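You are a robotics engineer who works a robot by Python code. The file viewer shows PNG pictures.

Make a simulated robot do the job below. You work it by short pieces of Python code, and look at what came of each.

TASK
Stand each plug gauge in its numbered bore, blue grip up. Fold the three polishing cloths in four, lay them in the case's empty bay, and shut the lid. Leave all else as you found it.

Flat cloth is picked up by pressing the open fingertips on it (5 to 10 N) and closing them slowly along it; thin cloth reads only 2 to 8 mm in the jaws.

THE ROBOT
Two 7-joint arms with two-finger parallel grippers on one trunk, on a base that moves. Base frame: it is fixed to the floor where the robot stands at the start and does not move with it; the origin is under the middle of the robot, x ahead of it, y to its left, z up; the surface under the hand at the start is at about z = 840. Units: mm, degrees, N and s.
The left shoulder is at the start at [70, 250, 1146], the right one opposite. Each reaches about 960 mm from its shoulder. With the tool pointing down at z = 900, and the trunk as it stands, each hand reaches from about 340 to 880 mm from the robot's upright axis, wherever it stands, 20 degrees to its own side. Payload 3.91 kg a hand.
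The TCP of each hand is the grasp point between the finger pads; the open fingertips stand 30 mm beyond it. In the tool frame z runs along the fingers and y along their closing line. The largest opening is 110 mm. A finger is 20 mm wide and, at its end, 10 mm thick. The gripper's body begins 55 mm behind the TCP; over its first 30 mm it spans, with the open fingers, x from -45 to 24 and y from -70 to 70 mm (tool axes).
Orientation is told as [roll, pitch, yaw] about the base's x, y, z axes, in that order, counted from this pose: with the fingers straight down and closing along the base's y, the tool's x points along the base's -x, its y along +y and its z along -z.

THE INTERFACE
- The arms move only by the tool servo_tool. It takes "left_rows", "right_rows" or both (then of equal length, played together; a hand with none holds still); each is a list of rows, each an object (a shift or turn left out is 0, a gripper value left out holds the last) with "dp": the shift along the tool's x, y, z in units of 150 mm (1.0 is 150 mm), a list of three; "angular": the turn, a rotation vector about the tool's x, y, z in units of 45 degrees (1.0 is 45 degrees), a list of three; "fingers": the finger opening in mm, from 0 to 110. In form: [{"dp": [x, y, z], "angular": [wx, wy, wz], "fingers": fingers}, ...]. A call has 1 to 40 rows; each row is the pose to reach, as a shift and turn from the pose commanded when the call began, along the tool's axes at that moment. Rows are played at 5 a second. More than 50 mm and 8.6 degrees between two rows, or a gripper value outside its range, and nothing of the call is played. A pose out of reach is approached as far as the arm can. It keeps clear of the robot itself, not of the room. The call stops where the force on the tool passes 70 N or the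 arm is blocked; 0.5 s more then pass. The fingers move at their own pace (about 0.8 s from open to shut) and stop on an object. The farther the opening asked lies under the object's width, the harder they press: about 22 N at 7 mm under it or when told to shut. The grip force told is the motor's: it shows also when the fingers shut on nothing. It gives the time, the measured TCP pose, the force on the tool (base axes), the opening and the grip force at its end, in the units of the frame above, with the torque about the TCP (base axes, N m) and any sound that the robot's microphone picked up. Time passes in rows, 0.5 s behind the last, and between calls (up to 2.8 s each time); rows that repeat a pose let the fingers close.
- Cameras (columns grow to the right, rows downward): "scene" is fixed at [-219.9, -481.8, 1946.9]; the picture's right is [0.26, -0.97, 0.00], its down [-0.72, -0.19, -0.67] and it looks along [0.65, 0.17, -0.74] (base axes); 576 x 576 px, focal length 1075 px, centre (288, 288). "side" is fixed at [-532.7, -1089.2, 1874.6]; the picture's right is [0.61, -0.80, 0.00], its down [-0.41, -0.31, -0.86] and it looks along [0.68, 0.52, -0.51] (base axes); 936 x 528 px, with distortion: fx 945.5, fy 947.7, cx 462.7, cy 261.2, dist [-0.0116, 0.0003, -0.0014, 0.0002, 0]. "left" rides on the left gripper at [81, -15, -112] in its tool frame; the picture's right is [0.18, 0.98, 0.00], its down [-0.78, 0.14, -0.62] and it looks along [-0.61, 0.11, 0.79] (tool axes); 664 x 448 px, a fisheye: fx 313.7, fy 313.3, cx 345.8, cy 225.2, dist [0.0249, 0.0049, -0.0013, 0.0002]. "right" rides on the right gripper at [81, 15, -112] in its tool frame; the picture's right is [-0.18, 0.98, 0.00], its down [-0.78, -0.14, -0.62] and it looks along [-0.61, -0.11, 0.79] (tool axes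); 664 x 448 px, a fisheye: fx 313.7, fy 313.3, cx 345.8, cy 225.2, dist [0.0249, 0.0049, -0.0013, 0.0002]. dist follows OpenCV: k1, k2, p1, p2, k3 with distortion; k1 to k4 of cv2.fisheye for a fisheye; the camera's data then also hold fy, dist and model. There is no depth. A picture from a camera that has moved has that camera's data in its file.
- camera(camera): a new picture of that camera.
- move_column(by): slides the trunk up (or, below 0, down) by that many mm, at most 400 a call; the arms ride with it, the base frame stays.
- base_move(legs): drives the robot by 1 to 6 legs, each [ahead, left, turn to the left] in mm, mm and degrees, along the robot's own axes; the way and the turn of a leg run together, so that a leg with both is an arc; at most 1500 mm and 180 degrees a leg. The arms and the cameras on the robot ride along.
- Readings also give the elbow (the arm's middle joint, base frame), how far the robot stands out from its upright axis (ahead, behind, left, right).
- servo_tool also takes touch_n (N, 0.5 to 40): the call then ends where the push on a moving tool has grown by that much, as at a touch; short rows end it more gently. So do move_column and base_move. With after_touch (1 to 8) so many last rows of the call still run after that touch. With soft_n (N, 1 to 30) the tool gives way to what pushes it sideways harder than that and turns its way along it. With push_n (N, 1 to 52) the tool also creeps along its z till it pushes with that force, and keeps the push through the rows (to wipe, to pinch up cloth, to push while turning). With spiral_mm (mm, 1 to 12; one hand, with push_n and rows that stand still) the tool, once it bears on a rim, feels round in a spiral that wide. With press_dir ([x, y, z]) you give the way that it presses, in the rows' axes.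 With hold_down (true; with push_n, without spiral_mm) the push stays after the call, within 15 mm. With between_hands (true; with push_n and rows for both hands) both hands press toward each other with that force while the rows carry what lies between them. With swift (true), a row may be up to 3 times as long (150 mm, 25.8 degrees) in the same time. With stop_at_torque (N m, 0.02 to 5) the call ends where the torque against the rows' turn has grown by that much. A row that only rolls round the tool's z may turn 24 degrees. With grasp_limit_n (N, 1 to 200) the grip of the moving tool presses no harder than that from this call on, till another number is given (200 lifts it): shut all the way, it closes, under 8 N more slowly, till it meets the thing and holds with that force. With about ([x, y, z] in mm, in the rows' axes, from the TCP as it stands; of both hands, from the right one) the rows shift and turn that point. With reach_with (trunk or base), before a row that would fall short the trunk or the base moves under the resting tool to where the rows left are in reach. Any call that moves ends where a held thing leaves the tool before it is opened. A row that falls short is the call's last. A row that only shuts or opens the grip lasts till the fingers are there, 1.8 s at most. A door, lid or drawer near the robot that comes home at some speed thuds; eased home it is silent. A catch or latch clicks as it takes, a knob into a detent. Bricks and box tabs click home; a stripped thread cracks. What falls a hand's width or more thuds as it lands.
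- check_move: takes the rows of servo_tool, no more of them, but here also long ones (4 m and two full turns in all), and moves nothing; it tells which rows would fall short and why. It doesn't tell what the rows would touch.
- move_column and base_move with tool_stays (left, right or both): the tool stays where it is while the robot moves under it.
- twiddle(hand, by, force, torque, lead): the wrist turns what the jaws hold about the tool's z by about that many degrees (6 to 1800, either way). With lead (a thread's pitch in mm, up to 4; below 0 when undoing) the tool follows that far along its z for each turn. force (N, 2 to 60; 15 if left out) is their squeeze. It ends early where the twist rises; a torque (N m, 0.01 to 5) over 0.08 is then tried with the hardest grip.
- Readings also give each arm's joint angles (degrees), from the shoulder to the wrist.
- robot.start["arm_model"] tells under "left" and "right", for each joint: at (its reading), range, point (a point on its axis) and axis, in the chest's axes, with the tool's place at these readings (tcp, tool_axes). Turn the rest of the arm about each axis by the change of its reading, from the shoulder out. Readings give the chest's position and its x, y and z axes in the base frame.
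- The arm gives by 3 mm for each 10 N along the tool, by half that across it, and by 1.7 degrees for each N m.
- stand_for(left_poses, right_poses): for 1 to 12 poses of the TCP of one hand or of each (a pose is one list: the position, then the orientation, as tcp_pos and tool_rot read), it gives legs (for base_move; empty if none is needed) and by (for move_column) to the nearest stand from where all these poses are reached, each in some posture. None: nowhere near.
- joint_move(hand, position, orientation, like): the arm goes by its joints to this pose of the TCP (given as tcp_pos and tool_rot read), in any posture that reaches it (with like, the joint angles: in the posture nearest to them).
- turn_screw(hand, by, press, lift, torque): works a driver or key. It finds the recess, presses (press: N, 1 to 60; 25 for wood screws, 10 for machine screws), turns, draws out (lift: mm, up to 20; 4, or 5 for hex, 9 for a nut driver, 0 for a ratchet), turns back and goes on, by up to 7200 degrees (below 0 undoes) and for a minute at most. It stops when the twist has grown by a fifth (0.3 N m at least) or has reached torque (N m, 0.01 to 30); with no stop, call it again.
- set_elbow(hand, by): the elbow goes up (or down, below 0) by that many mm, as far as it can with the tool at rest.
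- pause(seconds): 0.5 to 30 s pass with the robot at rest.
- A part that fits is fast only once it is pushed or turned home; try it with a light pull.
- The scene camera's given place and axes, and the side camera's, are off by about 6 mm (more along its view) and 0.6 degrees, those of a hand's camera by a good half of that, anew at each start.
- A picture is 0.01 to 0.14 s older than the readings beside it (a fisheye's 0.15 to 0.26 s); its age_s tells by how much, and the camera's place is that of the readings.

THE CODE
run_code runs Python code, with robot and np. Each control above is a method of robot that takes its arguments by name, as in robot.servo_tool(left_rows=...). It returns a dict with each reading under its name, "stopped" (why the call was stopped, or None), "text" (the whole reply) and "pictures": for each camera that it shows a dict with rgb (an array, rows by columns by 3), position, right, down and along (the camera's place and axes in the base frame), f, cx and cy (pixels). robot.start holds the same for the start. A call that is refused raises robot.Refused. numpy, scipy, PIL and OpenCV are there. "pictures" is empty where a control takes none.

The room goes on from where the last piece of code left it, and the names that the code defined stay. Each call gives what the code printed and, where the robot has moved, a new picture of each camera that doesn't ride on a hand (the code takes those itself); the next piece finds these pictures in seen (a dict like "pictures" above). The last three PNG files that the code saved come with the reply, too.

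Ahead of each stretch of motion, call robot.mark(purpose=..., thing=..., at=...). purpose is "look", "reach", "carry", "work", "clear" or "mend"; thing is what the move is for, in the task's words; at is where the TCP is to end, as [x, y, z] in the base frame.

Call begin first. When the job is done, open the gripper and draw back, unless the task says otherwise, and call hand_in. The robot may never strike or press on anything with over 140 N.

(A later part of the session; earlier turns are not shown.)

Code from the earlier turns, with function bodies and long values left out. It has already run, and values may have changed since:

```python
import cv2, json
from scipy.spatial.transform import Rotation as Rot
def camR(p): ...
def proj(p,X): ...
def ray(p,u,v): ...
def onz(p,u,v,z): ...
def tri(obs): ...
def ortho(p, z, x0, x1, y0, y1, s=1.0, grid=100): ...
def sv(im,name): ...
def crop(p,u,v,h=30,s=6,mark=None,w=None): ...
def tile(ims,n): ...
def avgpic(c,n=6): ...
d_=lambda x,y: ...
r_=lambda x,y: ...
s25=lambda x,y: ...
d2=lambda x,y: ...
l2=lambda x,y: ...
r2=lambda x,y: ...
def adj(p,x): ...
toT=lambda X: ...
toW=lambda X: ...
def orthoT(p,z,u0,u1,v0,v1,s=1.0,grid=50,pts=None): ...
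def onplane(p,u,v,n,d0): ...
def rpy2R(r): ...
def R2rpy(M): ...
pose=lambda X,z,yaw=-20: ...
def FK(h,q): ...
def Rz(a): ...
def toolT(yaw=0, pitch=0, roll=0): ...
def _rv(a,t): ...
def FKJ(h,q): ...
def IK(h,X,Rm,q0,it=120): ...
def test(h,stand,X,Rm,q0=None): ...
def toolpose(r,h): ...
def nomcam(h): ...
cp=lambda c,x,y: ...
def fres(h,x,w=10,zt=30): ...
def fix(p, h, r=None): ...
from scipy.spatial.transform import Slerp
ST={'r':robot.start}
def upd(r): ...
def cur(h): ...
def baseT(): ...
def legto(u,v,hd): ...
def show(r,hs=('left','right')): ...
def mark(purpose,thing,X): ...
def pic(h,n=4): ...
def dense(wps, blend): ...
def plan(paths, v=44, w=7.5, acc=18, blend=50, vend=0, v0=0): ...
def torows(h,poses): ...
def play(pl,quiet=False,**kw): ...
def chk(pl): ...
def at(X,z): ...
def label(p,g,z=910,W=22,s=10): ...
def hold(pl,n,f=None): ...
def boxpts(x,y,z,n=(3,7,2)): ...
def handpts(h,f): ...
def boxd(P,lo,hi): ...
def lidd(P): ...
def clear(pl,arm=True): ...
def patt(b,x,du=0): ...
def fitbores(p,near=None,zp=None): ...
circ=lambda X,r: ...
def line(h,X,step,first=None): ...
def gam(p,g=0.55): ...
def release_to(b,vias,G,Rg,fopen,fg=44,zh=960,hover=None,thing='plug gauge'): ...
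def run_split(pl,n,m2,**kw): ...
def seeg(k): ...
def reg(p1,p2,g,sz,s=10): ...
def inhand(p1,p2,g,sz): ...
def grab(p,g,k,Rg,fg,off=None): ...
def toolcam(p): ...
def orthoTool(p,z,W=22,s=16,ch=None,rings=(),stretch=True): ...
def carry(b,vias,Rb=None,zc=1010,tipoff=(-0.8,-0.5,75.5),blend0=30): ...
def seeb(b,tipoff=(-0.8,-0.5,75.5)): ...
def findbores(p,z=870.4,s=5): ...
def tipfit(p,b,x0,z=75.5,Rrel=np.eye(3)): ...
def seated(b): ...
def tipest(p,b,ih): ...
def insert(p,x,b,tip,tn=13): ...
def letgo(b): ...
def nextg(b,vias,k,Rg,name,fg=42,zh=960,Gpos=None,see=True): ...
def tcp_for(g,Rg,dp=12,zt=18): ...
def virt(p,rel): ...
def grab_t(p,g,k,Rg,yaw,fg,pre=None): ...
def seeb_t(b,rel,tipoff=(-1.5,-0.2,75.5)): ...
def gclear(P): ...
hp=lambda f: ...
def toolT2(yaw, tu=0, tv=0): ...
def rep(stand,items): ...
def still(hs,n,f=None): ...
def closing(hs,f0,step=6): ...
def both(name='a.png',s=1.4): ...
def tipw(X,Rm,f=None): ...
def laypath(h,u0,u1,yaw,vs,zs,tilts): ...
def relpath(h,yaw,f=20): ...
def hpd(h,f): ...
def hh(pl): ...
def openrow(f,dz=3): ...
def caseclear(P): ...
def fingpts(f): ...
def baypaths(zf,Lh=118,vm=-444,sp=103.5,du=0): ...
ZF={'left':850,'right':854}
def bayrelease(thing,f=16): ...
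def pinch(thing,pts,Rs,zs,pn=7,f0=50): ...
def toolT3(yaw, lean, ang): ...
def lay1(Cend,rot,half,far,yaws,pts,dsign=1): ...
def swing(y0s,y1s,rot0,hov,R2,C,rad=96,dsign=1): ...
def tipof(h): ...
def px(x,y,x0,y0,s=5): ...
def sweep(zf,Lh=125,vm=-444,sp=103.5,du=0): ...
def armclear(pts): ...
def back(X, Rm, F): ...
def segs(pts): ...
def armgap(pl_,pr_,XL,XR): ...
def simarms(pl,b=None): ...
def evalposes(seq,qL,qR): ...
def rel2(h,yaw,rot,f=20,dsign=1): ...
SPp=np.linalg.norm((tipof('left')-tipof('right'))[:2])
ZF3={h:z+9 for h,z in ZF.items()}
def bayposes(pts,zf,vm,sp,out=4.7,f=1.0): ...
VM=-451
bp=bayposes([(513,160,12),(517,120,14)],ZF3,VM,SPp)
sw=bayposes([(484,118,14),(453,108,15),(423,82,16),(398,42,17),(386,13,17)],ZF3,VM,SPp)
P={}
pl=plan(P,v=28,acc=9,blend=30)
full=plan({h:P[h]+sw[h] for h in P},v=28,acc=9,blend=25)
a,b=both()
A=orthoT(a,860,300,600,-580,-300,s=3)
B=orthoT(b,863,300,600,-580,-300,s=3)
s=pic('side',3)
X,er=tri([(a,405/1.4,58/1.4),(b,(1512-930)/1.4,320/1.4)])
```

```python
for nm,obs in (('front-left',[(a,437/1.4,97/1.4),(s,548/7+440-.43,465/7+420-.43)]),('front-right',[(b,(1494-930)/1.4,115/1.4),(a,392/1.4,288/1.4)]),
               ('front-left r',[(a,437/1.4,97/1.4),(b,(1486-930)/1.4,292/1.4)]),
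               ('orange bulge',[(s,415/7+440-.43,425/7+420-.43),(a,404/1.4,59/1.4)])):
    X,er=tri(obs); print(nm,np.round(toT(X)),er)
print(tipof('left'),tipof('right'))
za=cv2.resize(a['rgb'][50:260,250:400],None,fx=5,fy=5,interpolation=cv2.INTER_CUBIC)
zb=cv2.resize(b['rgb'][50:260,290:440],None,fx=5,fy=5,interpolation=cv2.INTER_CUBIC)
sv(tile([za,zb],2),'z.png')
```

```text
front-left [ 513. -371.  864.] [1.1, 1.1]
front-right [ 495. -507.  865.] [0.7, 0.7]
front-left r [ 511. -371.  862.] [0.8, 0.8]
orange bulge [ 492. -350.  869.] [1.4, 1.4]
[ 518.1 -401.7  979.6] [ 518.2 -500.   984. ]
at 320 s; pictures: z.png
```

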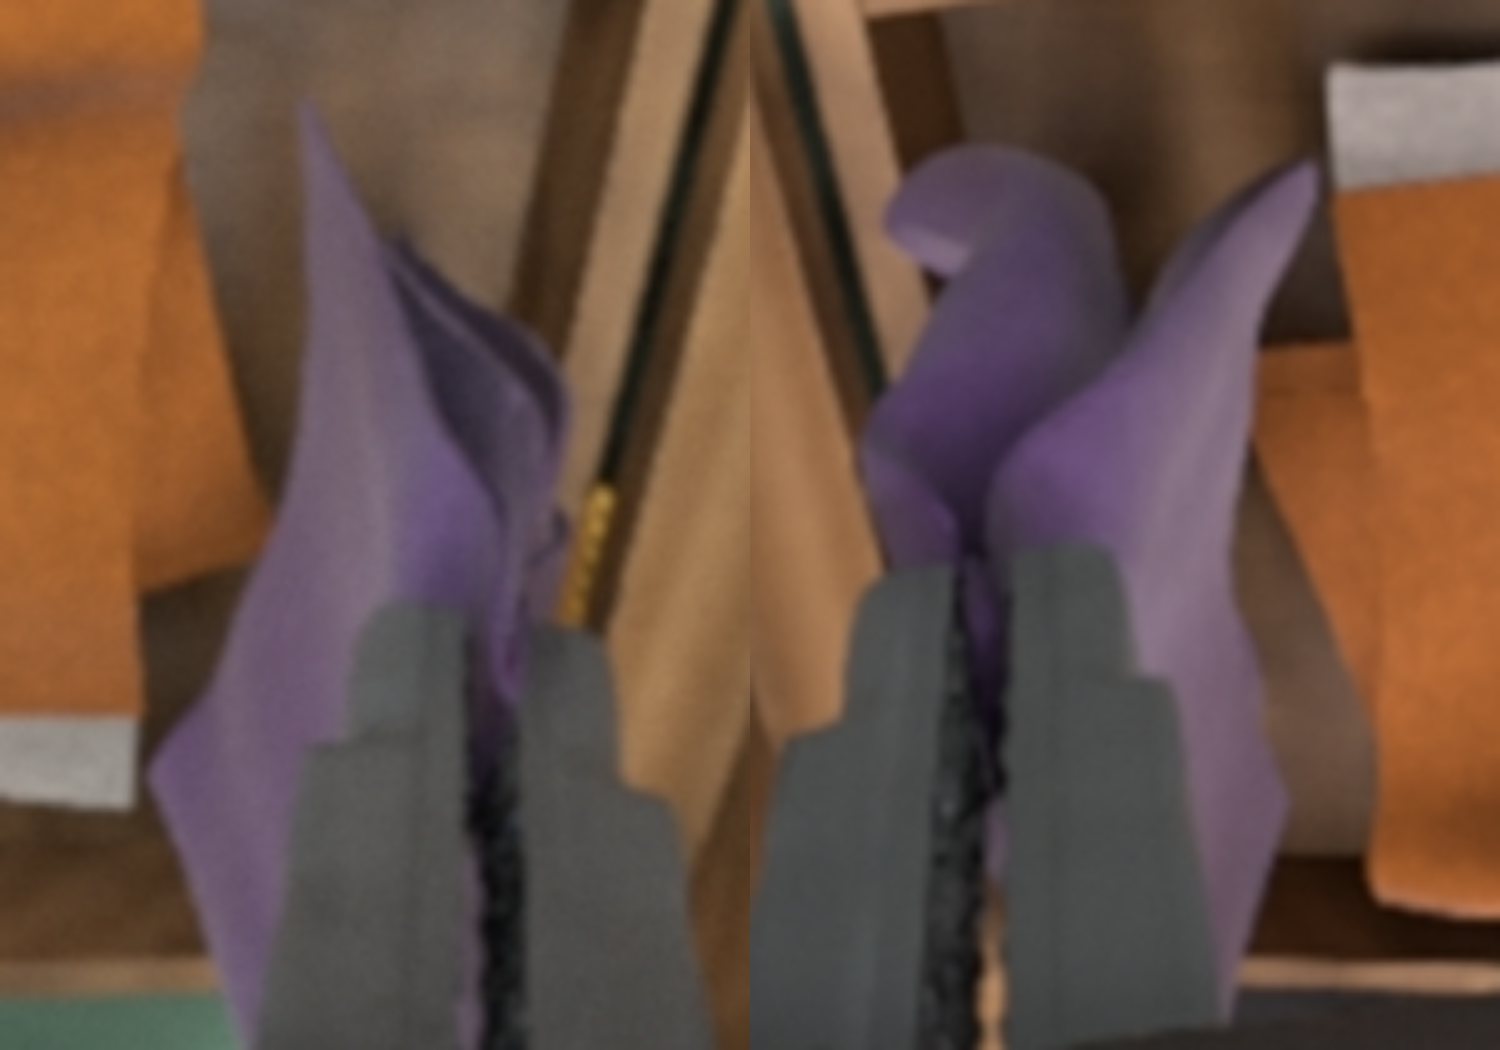

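```python
sw=bayposes([(517,108,14),(480,109,14),(449,100,15),(421,77,16),(398,42,17),(386,13,17)],ZF3,VM,SPp)
pl=plan(sw,v=19,acc=8,blend=[7,20,20,20,20])
clear(pl); hh(pl); r=chk(pl); assert 'every row' in r['text']
print([np.round(x[0]+30*x[1][:,2])[[0,2]].tolist() for x in pl['left']])
print([[round(caseclear(fingpts(F)@Rm.T+X+[6,0,0])) for X,Rm,F in ps] for ps in pl.values()])
mark('carry','purple polishing cloth',pl['left'][-1][0])
r=play(pl)
a,b=both()
```

```text
clearance hand/arm/joint margin {'left': (32, 103, 10), 'right': (33, 101, 22)}
hand-hand [23, 23, 23, 23, 23, 23, 23, 23, 23, 23, 23, 23, 23]
13 rows: every row is in reach
[[518.0, 976.0], [513.0, 967.0], [496.0, 968.0], [478.0, 966.0], [461.0, 962.0], [445.0, 955.0], [431.0, 944.0], [419.0, 931.0], [408.0, 917.0], [399.0, 901.0], [392.0, 886.0], [388.0, 876.0], [386.0, 872.0]]
[[95, 88, 95, 95, 91, 85, 76, 67, 58, 51, 38, 30, 27], [97, 89, 89, 88, 84, 77, 67, 56, 45, 36, 32, 31, 29]]
t=323.4 stopped=None
 left: T[ 377.1 -399.3  900.6] rpy[ 17.2  -4.4 -91.3] F[-0.4 -0.6  1.5] M[-0.07, -0.04, -0.03] w=3.6 g=21.5 q[73, 60, -83, 134, -113, 77, 145] el[  89.  -97. 1086.]
 right: T[ 377.4 -502.2  904.2] rpy[-17.   -4.5  91.1] F[0.  1.1 0.4] M[0.02, 0.03, -0.04] w=4.3 g=22.0 q[102, -2, -108, 111, 78, -76, 44] el[ 521. -800. 1222.] chest z 1144.7 ["left joints allow a turn about the tool's z of: [160.0, -30.0]", "right joints allow a turn about the tool's z of: [140.0, -160.0]"]
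at 323 s; pictures: scene, side, a.png
```

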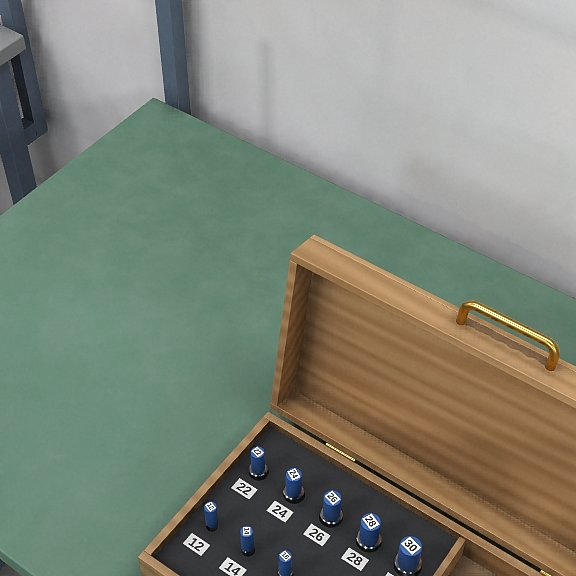

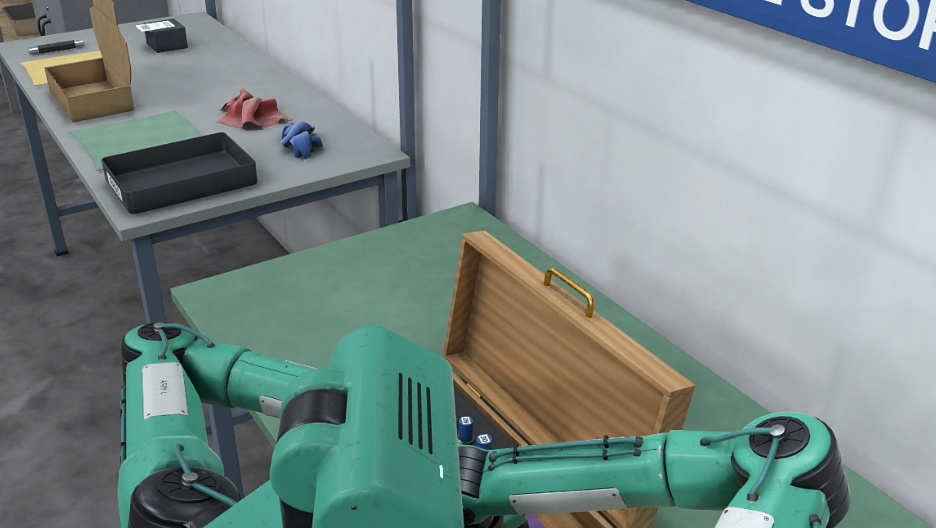

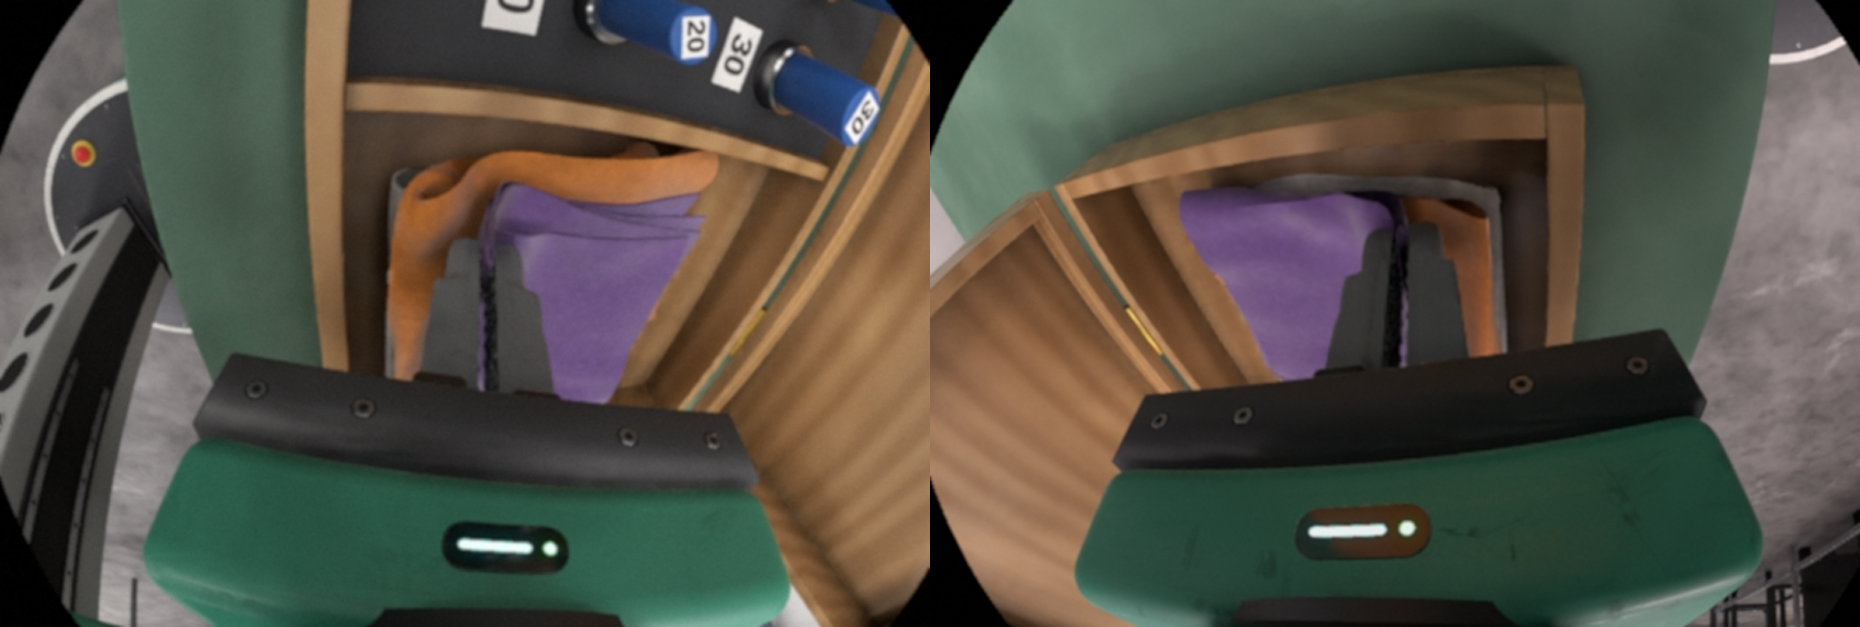

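```python
r=bayrelease('purple polishing cloth',f=18)
a,b=both()
A=orthoT(a,864,300,600,-580,-300,s=3); B=orthoT(b,867,300,600,-580,-300,s=3)
sv(tile([A,B],2),'o.png')
```

```text
[[19, 20, 27, 37, 54, 60], [21, 22, 28, 40, 57, 62]]
6 rows: every row is in reach
t=325.1 stopped=None
 left: T[ 380.  -393.1  970. ] rpy[  4.1  -4.1 -90.3] F[-0.5  0.3  0.7] M[-0.03, -0.06, 0.01] w=17.6 g=0.1 q[83, 56, -79, 128, -91, 91, 142] el[ 124. -102. 1120.]
 right: T[ 379.9 -508.4  973.6] rpy[-4.4 -4.2 90.5] F[-0.1  0.1  0.5] M[-0.01, -0.0, -0.03] w=18.4 g=0.1 q[104, 5, -99, 110, 94, -77, 32] el[ 534. -845. 1235.] chest z 1143.9 ["left joints allow a turn about the tool's z of: [170.0, -30.0]", "right joints allow a turn about the tool's z of: [140.0, -170.0]"]
at 325 s; pictures: scene, side, a.png, o.png
```

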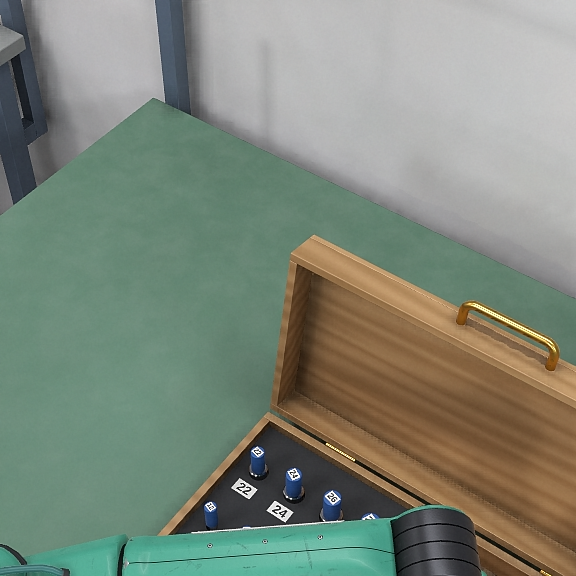

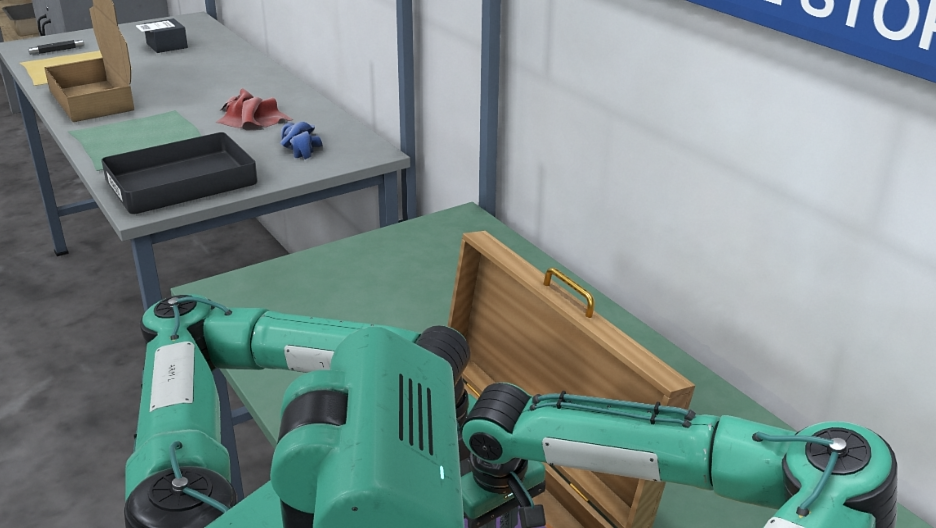

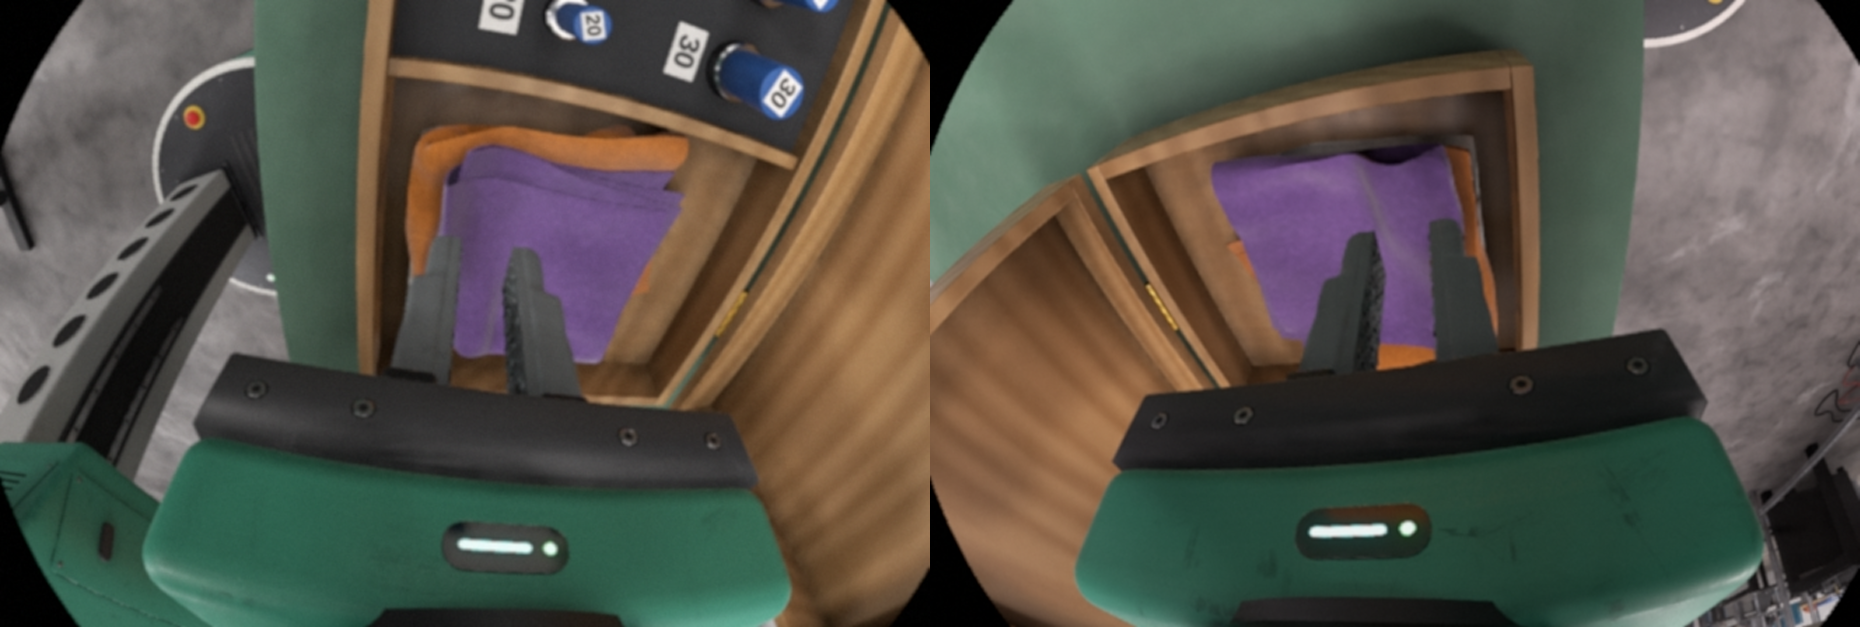

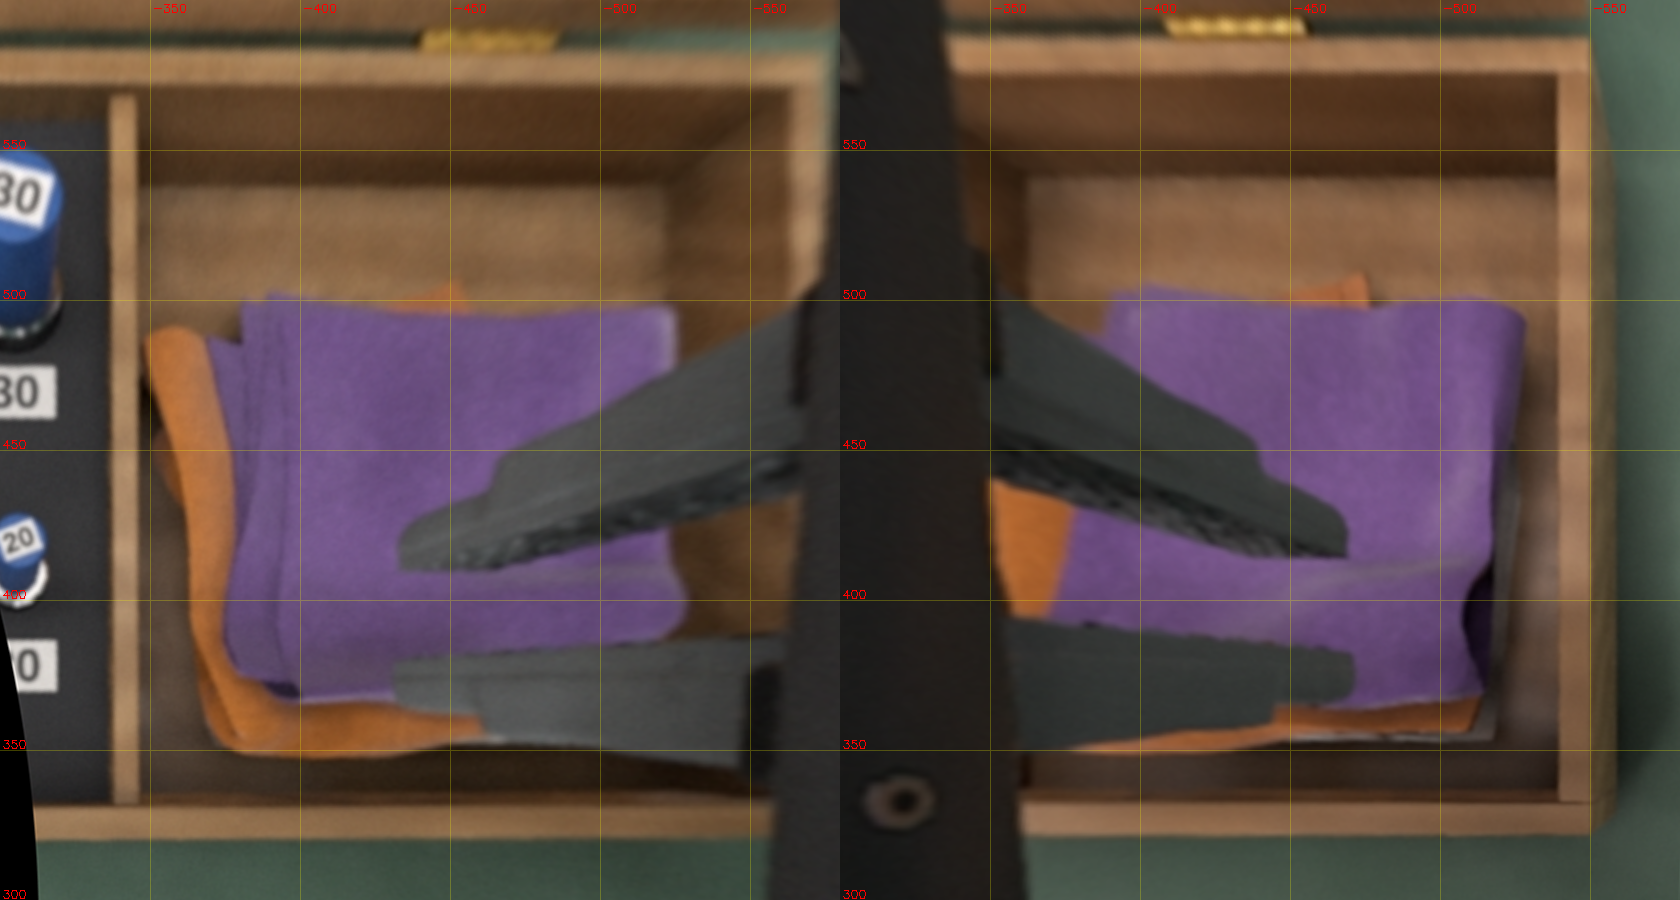

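```python
sc=pic('scene',4); sd=pic('side',4)
def zoom(p,x0,x1,y0,y1,s):
    im=cv2.resize(p['rgb'][y0:y1,x0:x1],None,fx=s,fy=s,interpolation=cv2.INTER_CUBIC).copy()
    for x in range((x0//10+1)*10,x1,10): cv2.line(im,(int((x-x0+.5)*s),0),(int((x-x0+.5)*s),8),(255,0,0),1); cv2.putText(im,str(x),(int((x-x0+.5)*s)-12,22),0,0.4,(255,0,0),1)
    for y in range((y0//10+1)*10,y1,10): cv2.line(im,(0,int((y-y0+.5)*s)),(8,int((y-y0+.5)*s)),(255,0,0),1); cv2.putText(im,str(y),(10,int((y-y0+.5)*s)+4),0,0.4,(255,0,0),1)
    return im
sv(tile([zoom(sc,440,576,280,400,7),zoom(sd,530,609,255,325,12)[:840]],2),'z.png')
print(robot.start['text'][:3000])
```

```text
t: 0.0
left_tcp_pos: [547.5, -26.5, 1198.0]
left_tool_rot: [-0.1, 0.0, 0.3]
left_wrist_force: [0.0, 0.0, 0.0]
left_torque: [0.0, 0.0, 0.0]
left_width: 110.0
left_finger_force: 0.1
left_joint angles: [118.2, 13.0, -91.3, 84.2, -63.1, 97.4, -106.9]
left_elbow: [418.1, 320.1, 1331.9]
right_tcp_pos: [422.2, -547.9, 1178.5]
right_tool_rot: [0.3, -0.2, 0.2]
right_wrist_force: [0.0, 0.0, 0.0]
right_torque: [0.0, 0.0, 0.0]
right_width: 110.0
right_finger_force: 0.1
right_joint angles: [11.1, 114.1, 2.9, 103.4, 116.8, -97.5, 13.4]
right_elbow: [58.1, -615.0, 1311.1]
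trunk travel left (down, up): [-581.0, 359.0]
robot x, y, heading: [5.1, 0.6, 0.3]
stands out: [590.0, 290.0, 380.0, 700.0]
chest position: [3.7, -2.0, 1145.7]
chest axes: [[1.0, 0.0001, -0.0031], [0.0, 1.0, 0.0019], [0.0031, -0.0019, 1.0]]
at 325 s; pictures: z.png
```

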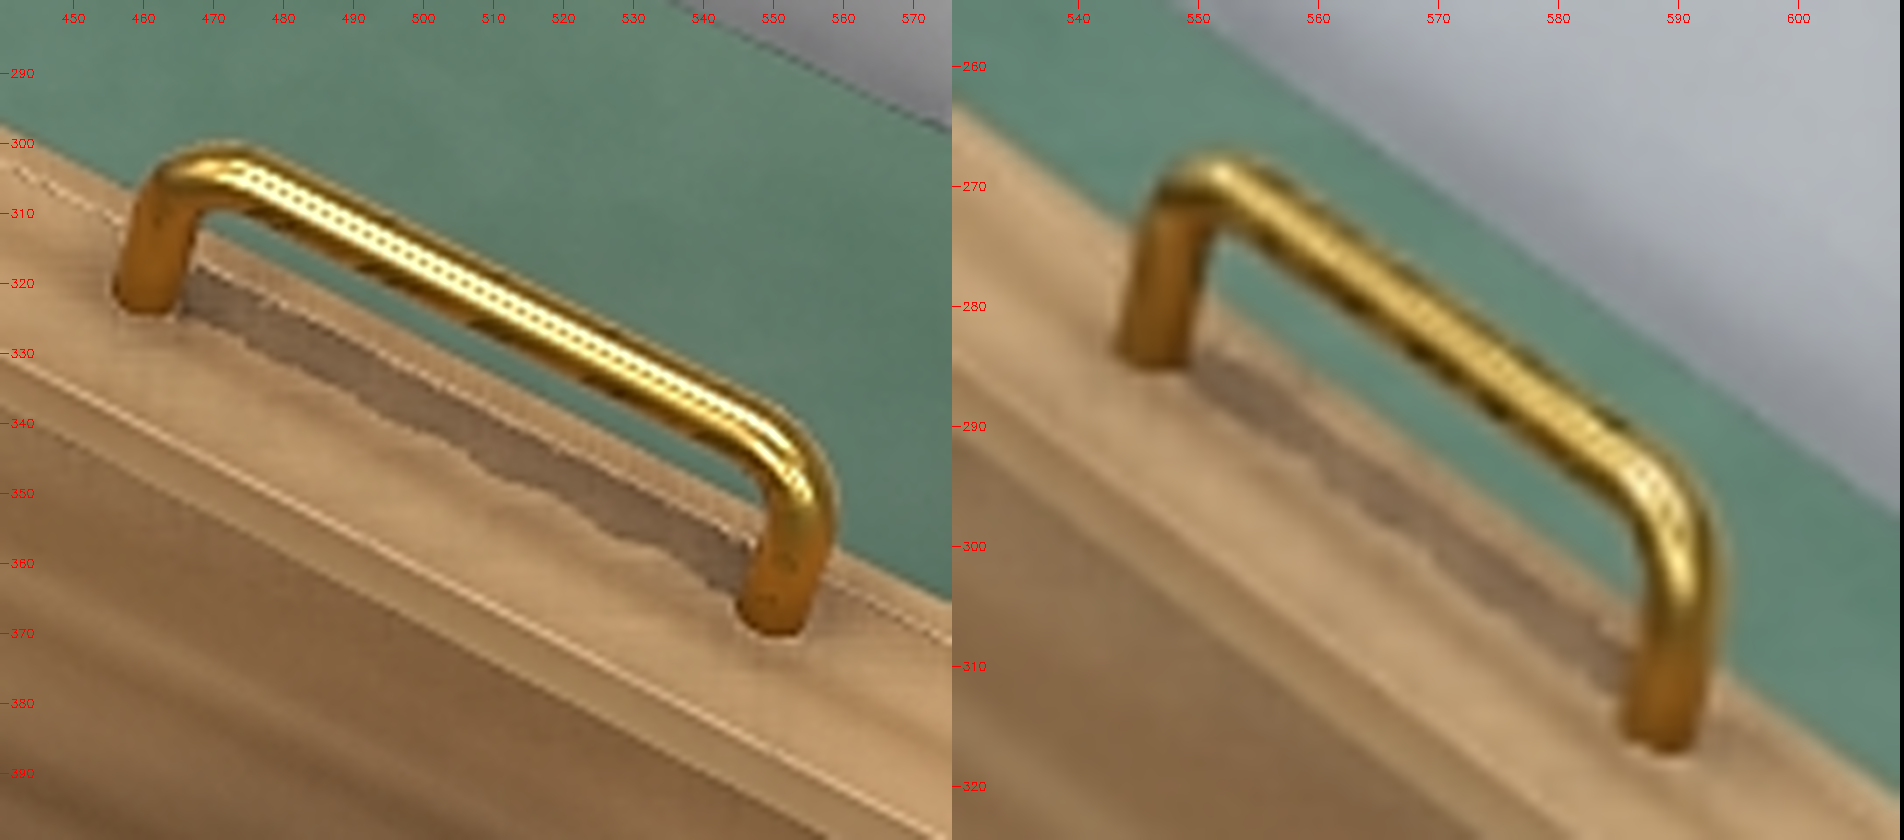

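```python
for nm,p1,p2 in (('footL',(460.5,320.7),(546.3,283.5)),('footR',(550,366.3),(588.5,314.7))):
    X,er=tri([(sc,*p1),(sd,*p2)]); print(nm,np.round(toT(X),1),er)
def plane(p,A,B):
    n=np.cross(ray(p,*A),ray(p,*B)); n/=np.linalg.norm(n); return n,n@np.asarray(p['position'],float)
n1,d1=plane(sc,(475,305.5),(544,340)); n2,d2=plane(sd,(553.5,270.6),(585,293))
print('angle between planes',np.degrees(np.arccos(abs(n1@n2))))
for A in ((475,305.5),(510,323),(544,340)): print(np.round(toT(onplane(sc,*A,n2,d2)),1))
# overlay of the model
def lidpt(e_,n_,v,a=100,H=(568,887)):
    a=np.radians(a); return np.array([H[0]-e_*np.cos(a)+n_*np.sin(a),v,H[1]+e_*np.sin(a)+n_*np.cos(a)])
ims=[]
for p,(x0,x1,y0,y1,s_) in ((sc,(250,576,220,576,2.6)),(sd,(430,720,215,528,2.95))):
    im=zoom(p,x0,x1,y0,y1,s_)
    for q in [lidpt(e_,n_,v) for e_ in (3,243) for n_ in (0,45) for v in (-63,-553)]+[lidpt(275,22,v) for v in (-262,-352)]+[lidpt(243,22,v) for v in (-258,-358)]:
        uv=proj(p,toW(q)); cv2.drawMarker(im,(int((uv[0]-x0+.5)*s_),int((uv[1]-y0+.5)*s_)),(255,0,0),cv2.MARKER_CROSS,12,1)
    ims.append(im[:920])
sv(tile(ims,2),'z.png')
```

```text
footL [ 636.5 -258.5 1120.8] [0.0, 0.0]
footR [ 635.8 -359.  1121.3] [0.1, 0.1]
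angle between planes 6.470531354952093
[ 641.7 -268.6 1146.1]
[ 640.1 -308.2 1147.8]
[ 638.5 -345.5 1149.5]
at 325 s; pictures: z.png
```

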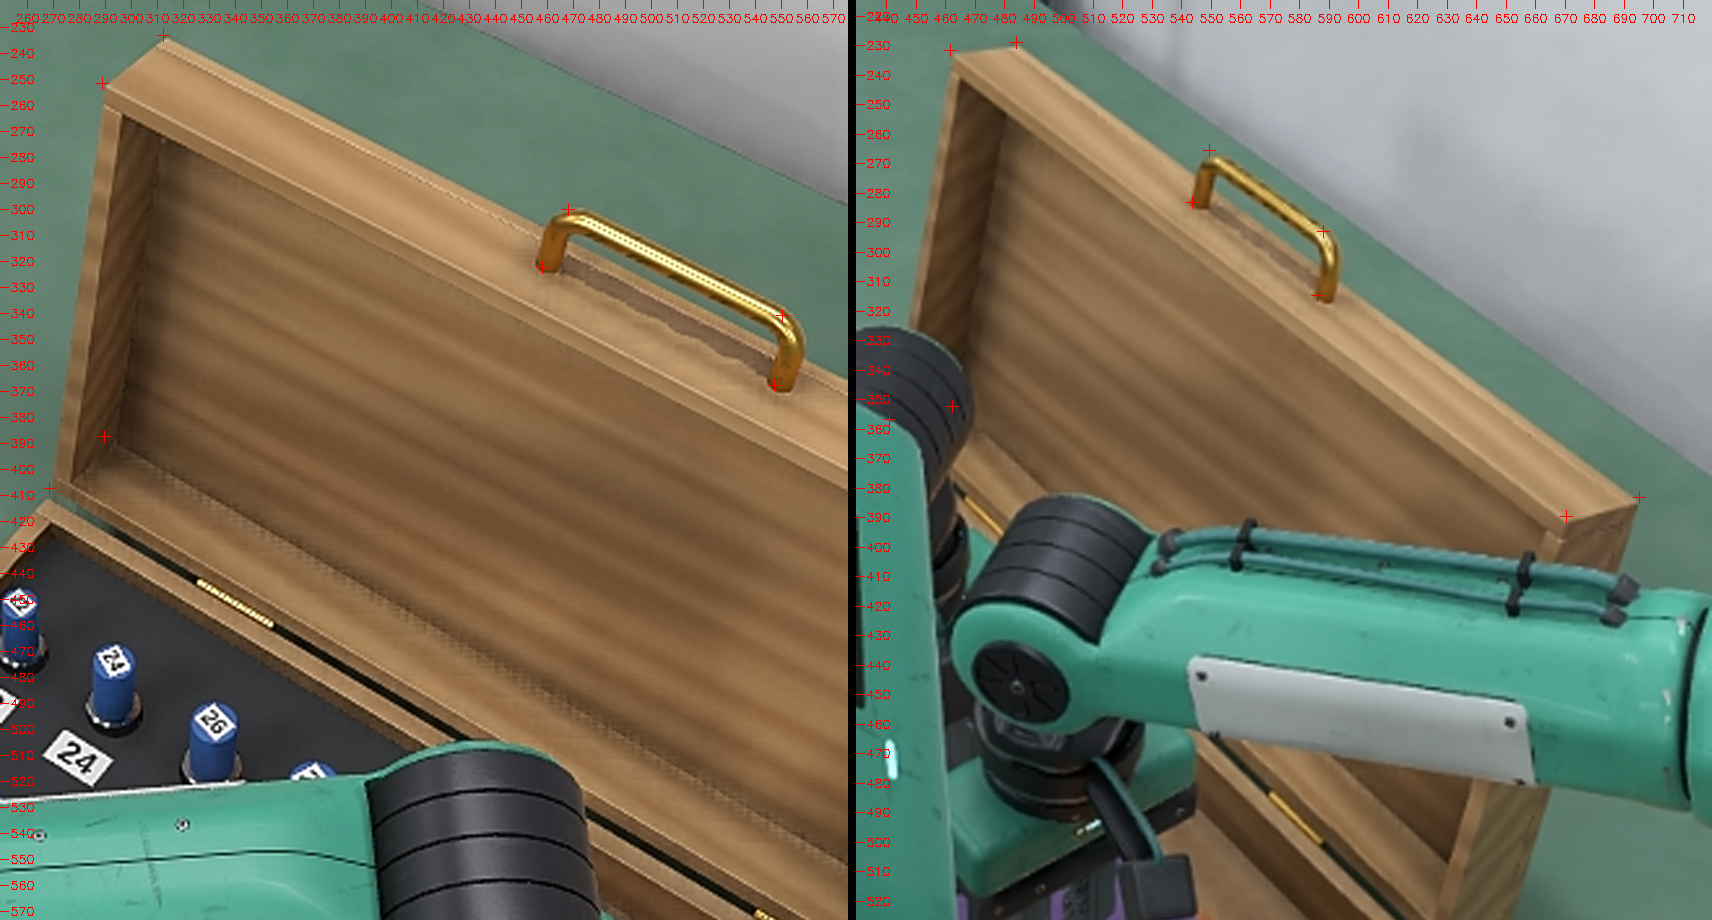

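```python
X,er=tri([(sd,579.0,492.0),(a,733/1.4,314/1.4),(b,(1162-930)/1.4,306/1.4)]); print('hinge R',np.round(toT(X),1),er)
print('hinge L on z=886',np.round(toT(onz(sc,340.3,451.6,886)),1))
HG=np.array([567.,886.]); BAR=np.array([641.,1148.5]); VB=-308
def barat(th):  # th: degrees closed from the open state
    t=np.radians(th); r_=BAR-HG; return np.array([HG[0]+r_[0]*np.cos(t)-r_[1]*np.sin(t),VB,HG[1]+r_[0]*np.sin(t)+r_[1]*np.cos(t)])
def hpose(th,pitch,f,depth=15,tv=0):
    Rm=toolT2(270,-(90-pitch),tv); return (barat(th)-(30-depth)*Rm[:,2],Rm,f)
bq=baseT()
for st,p0,p1 in [((bq[0],bq[1],bq[2],150),75,55),((bq[0],bq[1],bq[2],200),80,50),((bq[0],bq[1],bq[2],250),80,50),((bq[0],bq[1],bq[2],200),75,60),((-110,-782,18.6,0),58,45),((-110,-782,18.6,100),70,45)]:
    q=ST['r']['left_joint angles']; print(st,p0,p1)
    for th in (0,25,50,75,100):
        X,Rm,_=hpose(th,p0+(p1-p0)*th/100,0); q,e_,m,pts=test('left',st,X,Rm,q)
        print('   ',th,np.round(q).astype(int),round(e_),round(m),'elbow',np.round(pts[3]).astype(int),'wrist',np.round(pts[5]).astype(int))
```

```text
hinge R [ 568.4 -447.1  884.8] [0.4, 1.6, 1.2]
hinge L on z=886 [ 568.6 -167.6  886. ]
(np.float64(15.656358866348945), np.float64(-739.7580810150357), np.float64(18.6), 150) 75 55
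    0 [ 94  36 -89  80 -94  81 116] 0 34 elbow [ 247 -166 1320] wrist [ 588 -308 1347]
    25 [ 97  53 -92 107 -96  76 127] 0 37 elbow [ 142 -107 1329] wrist [ 453 -308 1348]
    50 [  92   69  -93  129 -107   71  134] 0 15 elbow [  34  -81 1302] wrist [ 327 -308 1297]
    75 [  75   82  -95  140 -129   58  140] 0 4 elbow [ -56  -83 1274] wrist [ 230 -308 1203]
    100 [  14   80  -55  136 -158   47  146] 0 6 elbow [ -97  -99 1216] wrist [ 178 -308 1081]
(np.float64(15.656358866348945), np.float64(-739.7580810150357), np.float64(18.6), 200) 80 50
    0 [ 91  34 -91  76 -93  81 114] 0 34 elbow [ 259 -176 1351] wrist [ 605 -308 1350]
    25 [ 93  52 -93 106 -99  75 127] 0 38 elbow [ 149 -109 1358] wrist [ 461 -308 1351]
    50 [  85   69  -93  128 -114   67  135] 0 16 elbow [  36  -81 1330] wrist [ 327 -308 1297]
    75 [  60   80  -90  137 -142   53  144] 0 7 elbow [ -54  -85 1303] wrist [ 222 -308 1198]
    100 [ -29   36    1  130 -150   56   93] 0 14 elbow [-206 -302 1051] wrist [ 164 -308 1070]
(np.float64(15.656358866348945), np.float64(-739.7580810150357), np.float64(18.6), 250) 80 50
    0 [ 85  33 -90  76 -97  78 114] 0 37 elbow [ 259 -177 1369] wrist [ 605 -308 1350]
    25 [  86   52  -91  106 -104   72  128] 0 38 elbow [ 150 -109 1376] wrist [ 461 -308 1351]
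    50 [  75   68  -91  126 -121   64  136] 0 18 elbow [  38  -83 1353] wrist [ 327 -308 1297]
    75 [  41   77  -76  133 -149   51  144] 0 11 elbow [ -54  -91 1316] wrist [ 222 -308 1198]
    100 [ -28   26    3  123 -150   53   81] 0 14 elbow [-203 -362 1070] wrist [ 164 -308 1070]
(np.float64(15.656358866348945), np.float64(-739.7580810150357), np.float64(18.6), 200) 75 60
    0 [ 88  36 -88  80 -98  78 116] 0 37 elbow [ 246 -165 1338] wrist [ 588 -308 1347]
    25 [  91   53  -90  107 -101   75  127] 0 37 elbow [ 146 -107 1349] wrist [ 457 -308 1349]
    50 [  84   68  -91  127 -111   69  134] 0 17 elbow [  43  -82 1328] wrist [ 335 -308 1301]
    75 [  66   78  -92  136 -132   58  140] 0 8 elbow [ -37  -83 1304] wrist [ 242 -308 1209]
    100 [  11   74  -54  130 -155   49  140] 0 9 elbow [ -89 -108 1224] wrist [ 193 -308 1091]
(-110, -782, 18.6, 0) 58 45
    0 [100  23 -79  50 -98  76  99] 0 39 elbow [ 180 -274 1213] wrist [ 532 -308 1322]
    25 [102  43 -82  84 -97  75 114] 0 40 elbow [  74 -182 1212] wrist [ 405 -308 1323]
    50 [ 100   60  -83  109 -101   70  123] 0 35 elbow [ -31 -135 1186] wrist [ 286 -308 1272]
    75 [  91   74  -85  125 -112   60  129] 0 19 elbow [-123 -121 1149] wrist [ 196 -308 1178]
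    100 [  72   79  -87  130 -134   46  138] 0 14 elbow [-166 -124 1117] wrist [ 151 -308 1058]
(-110, -782, 18.6, 100) 70 45
    0 [ 95  18 -83  40 -95  79  94] 0 36 elbow [ 205 -302 1283] wrist [ 571 -308 1341]
    25 [ 97  41 -87  82 -96  74 113] 0 41 elbow [  87 -186 1284] wrist [ 432 -308 1339]
    50 [  93   59  -88  109 -105   66  124] 0 35 elbow [ -23 -135 1258] wrist [ 303 -308 1284]
    75 [  80   72  -89  124 -123   54  133] 0 20 elbow [-114 -122 1221] wrist [ 204 -308 1185]
    100 [  36   73  -63  124 -149   42  139] 0 15 elbow [-166 -136 1144] wrist [ 151 -308 1058]
at 325 s; pictures: none, as the robot has not moved
```

```python
HG=np.array([568.5,885.5])
mark('reach','lid of the case',hpose(0,66,0)[0])
r=upd(robot.base_move(legs=[[-125,0,0]])); show(r); print(baseT())
G=hpose(0,66,28,depth=14); PG=(G[0]-42*G[1][:,2],G[1],28)
t0=cur('left')[0]
P={'left':[(t0+[40,45,110],toolT2(270,-12,2),24),(PG[0]+[-120,-12,8],G[1],28),PG]}
pl=plan(P,v=44,acc=14,blend=90)
clear(pl); o=simarms(pl)
R_=cur('right'); hh({'left':pl['left'],'right':[(R_[0],R_[1],18)]*len(pl['left'])})
print('right hand from hinge',min(np.hypot(*(handpts('right',18)@R_[1].T+R_[0]-[HG[0],0,HG[1]])[:,[0,2]].T)))
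```

```text
t=326.8 stopped=None
 left: T[ 257.6 -433.7  970.4] rpy[  4.2  -4.1 -90.2] F[-0.5  0.6  0.6] M[-0.08, -0.05, 0.0] w=17.6 g=0.1 q[83, 56, -79, 128, -91, 91, 143] el[   3. -143. 1121.]
 right: T[ 257.5 -548.9  973.8] rpy[-4.6 -4.2 90.6] F[ 0.1 -0.1  0.5] M[-0.0, 0.03, -0.02] w=18.4 g=0.0 q[104, 5, -99, 110, 94, -77, 32] el[ 414. -885. 1235.] chest z 1143.9 []
[-103.3 -783.    18.4]
clearance hand/arm/joint margin {'left': (19, 178, 17)}
{'left': [109, 20, -92, 43, -83, 82, 95]}
hand-hand [36, 46, 59, 76, 91, 108, 128, 148, 174, 203, 234, 258, 272, 278]
right hand from hinge 284.30994677438537
at 327 s; pictures: scene, side
```

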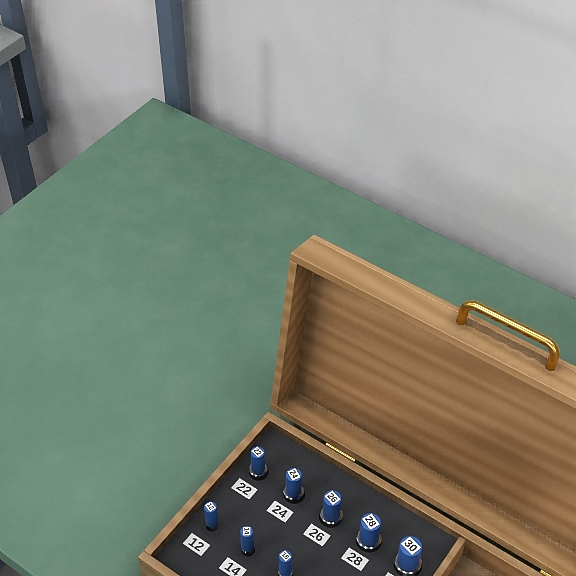

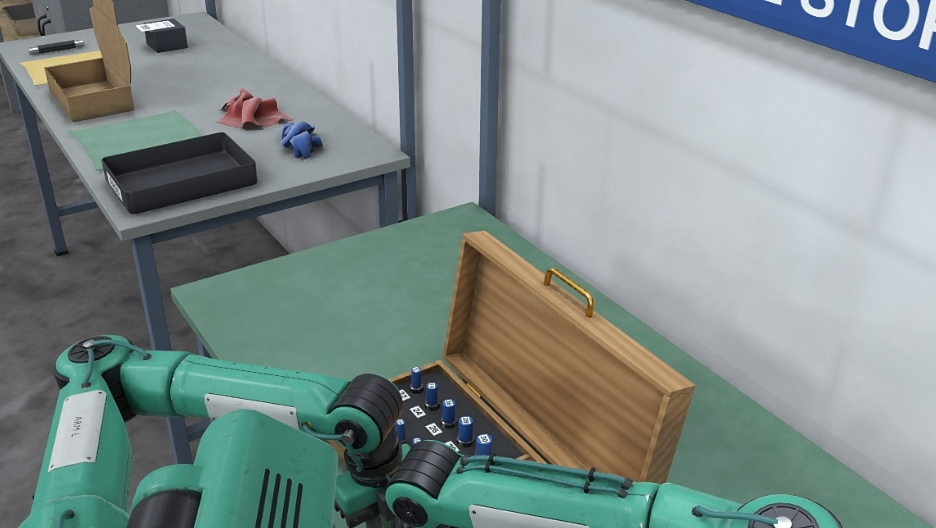

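```python
r=chk(pl); assert 'every row' in r['text']
r=play(pl)
a=pic('left',3); sc=pic('scene',3); sd=pic('side',3)
def ov(p,x0,x1,y0,y1,s_,Q):
    im=zoom(p,x0,x1,y0,y1,s_)
    for q in Q:
        uv=proj(p,toW(np.array(q,float))); cv2.drawMarker(im,(int((uv[0]-x0+.5)*s_),int((uv[1]-y0+.5)*s_)),(255,0,0),cv2.MARKER_CROSS,12,1)
    return im
Q=[[BAR[0],v,BAR[1]] for v in (-272,-290,-308,-326,-344)]+[[636.3,-258.5,1121],[636,-359,1121]]
sv(ov(a,230,470,10,260,4,Q),'a.png')
```

```text
14 rows: every row is in reach
t=330.3 stopped=None
 left: T[ 619.  -307.4 1201. ] rpy[ 23.7   0.  -90. ] F[-0.8  0.7  0.8] M[-0.08, -0.05, -0.02] w=27.5 g=0.1 q[103, 20, -74, 44, -99, 89, 96] el[ 196. -294. 1236.] chest z 1144.5 ["left joints allow a turn about the tool's z of: [260.0, -80.0]"]
at 330 s; pictures: scene, side, a.png
```

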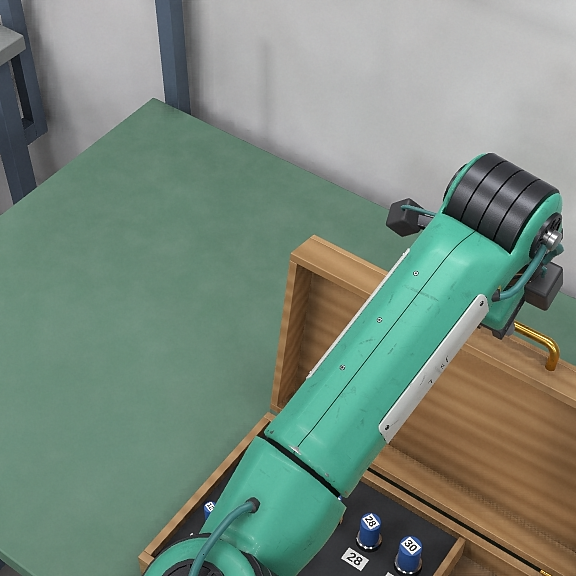

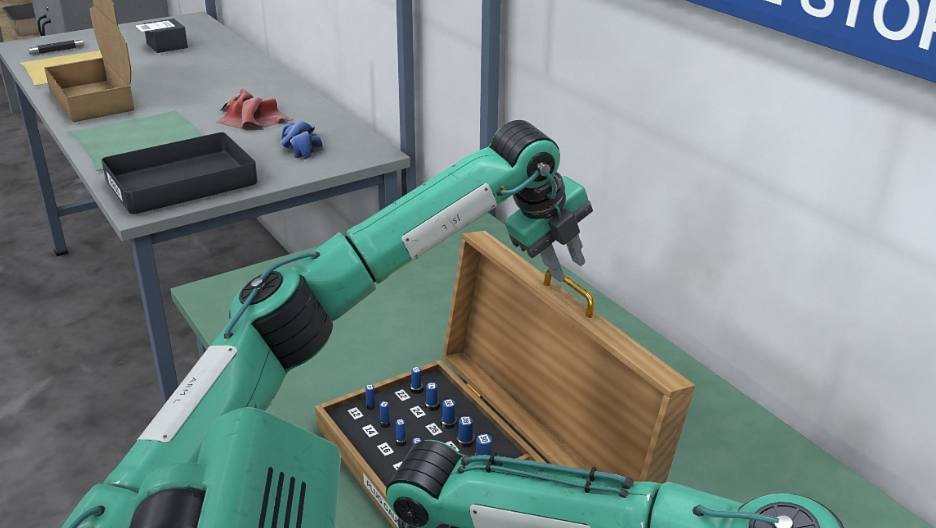

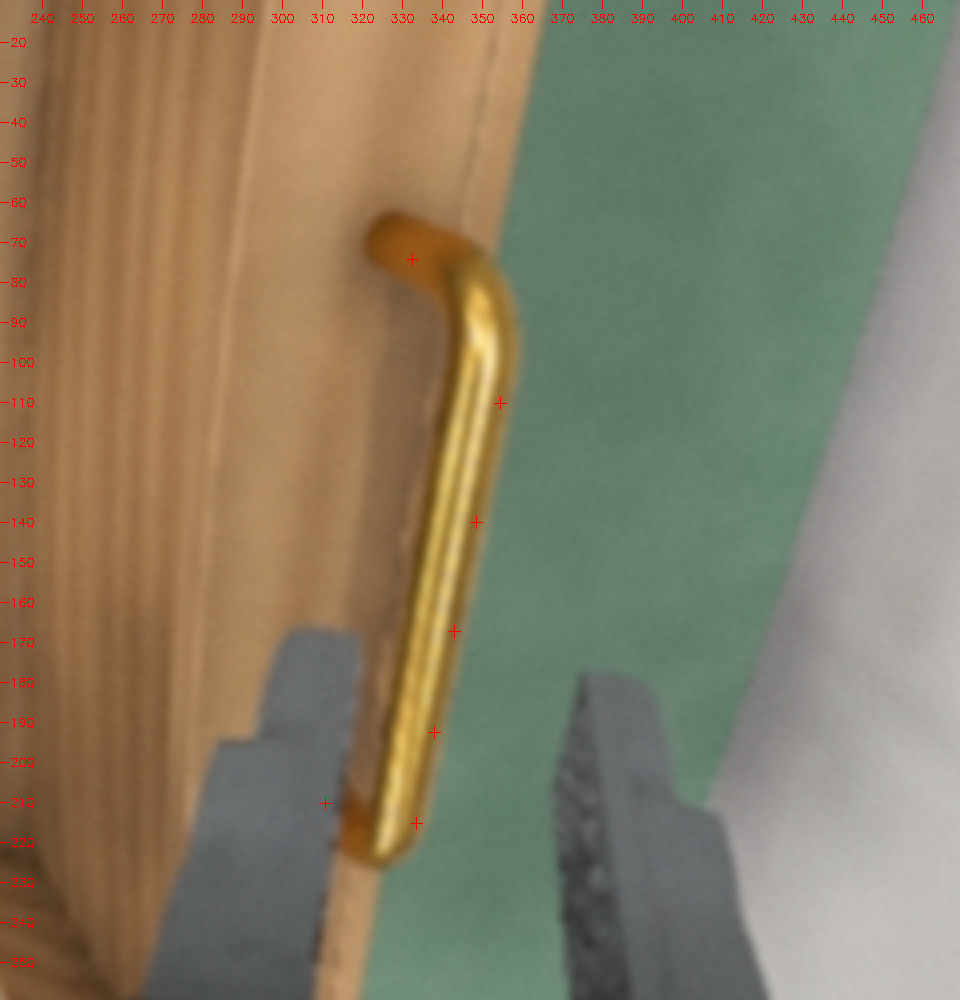

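```python
t,Rm=cur('left')
Q2=[t+Rm@np.array([x,y,30.]) for x in (-10,10) for y in (-24,-14,14,24)]+[t+Rm@np.array([x,y,-55.]) for x in (-45,24) for y in (-70,70)]+Q
sv(ov(sd,500,620,205,325,8,Q2),'z.png')
from scipy.optimize import least_squares
def resid(dv):
    out=list(proj(a,toW(np.array([636.3,-258.5,1121])+dv))-np.array([328,70.]))
    L_=np.array([proj(a,toW(np.array([BAR[0],v,BAR[1]])+dv)) for v in np.linspace(-262,-356,40)])
    for x,y in ((347.5,110),(342.3,140),(337,167),(332,192)): out.append(np.interp(y,L_[:,1],L_[:,0])-x)
    out.append(proj(a,toW(np.array([BAR[0]-0.5,-355,BAR[1]-3.5])+dv))[1]+6.0-226.5)
    return np.r_[out,0.15*dv]
f=least_squares(resid,np.zeros(3)); print(np.round(f.x,1),np.round(f.fun,1),'in tool axes',np.round(Rm.T@f.x,1))
```

```text
[-2.3  1.8 -3.6] [-0.6 -0.   0.4 -0.2  0.   0.4 -0.1 -0.3  0.3 -0.5] in tool axes [ 1.8 -3.5  2.4]
at 330 s; pictures: z.png
```

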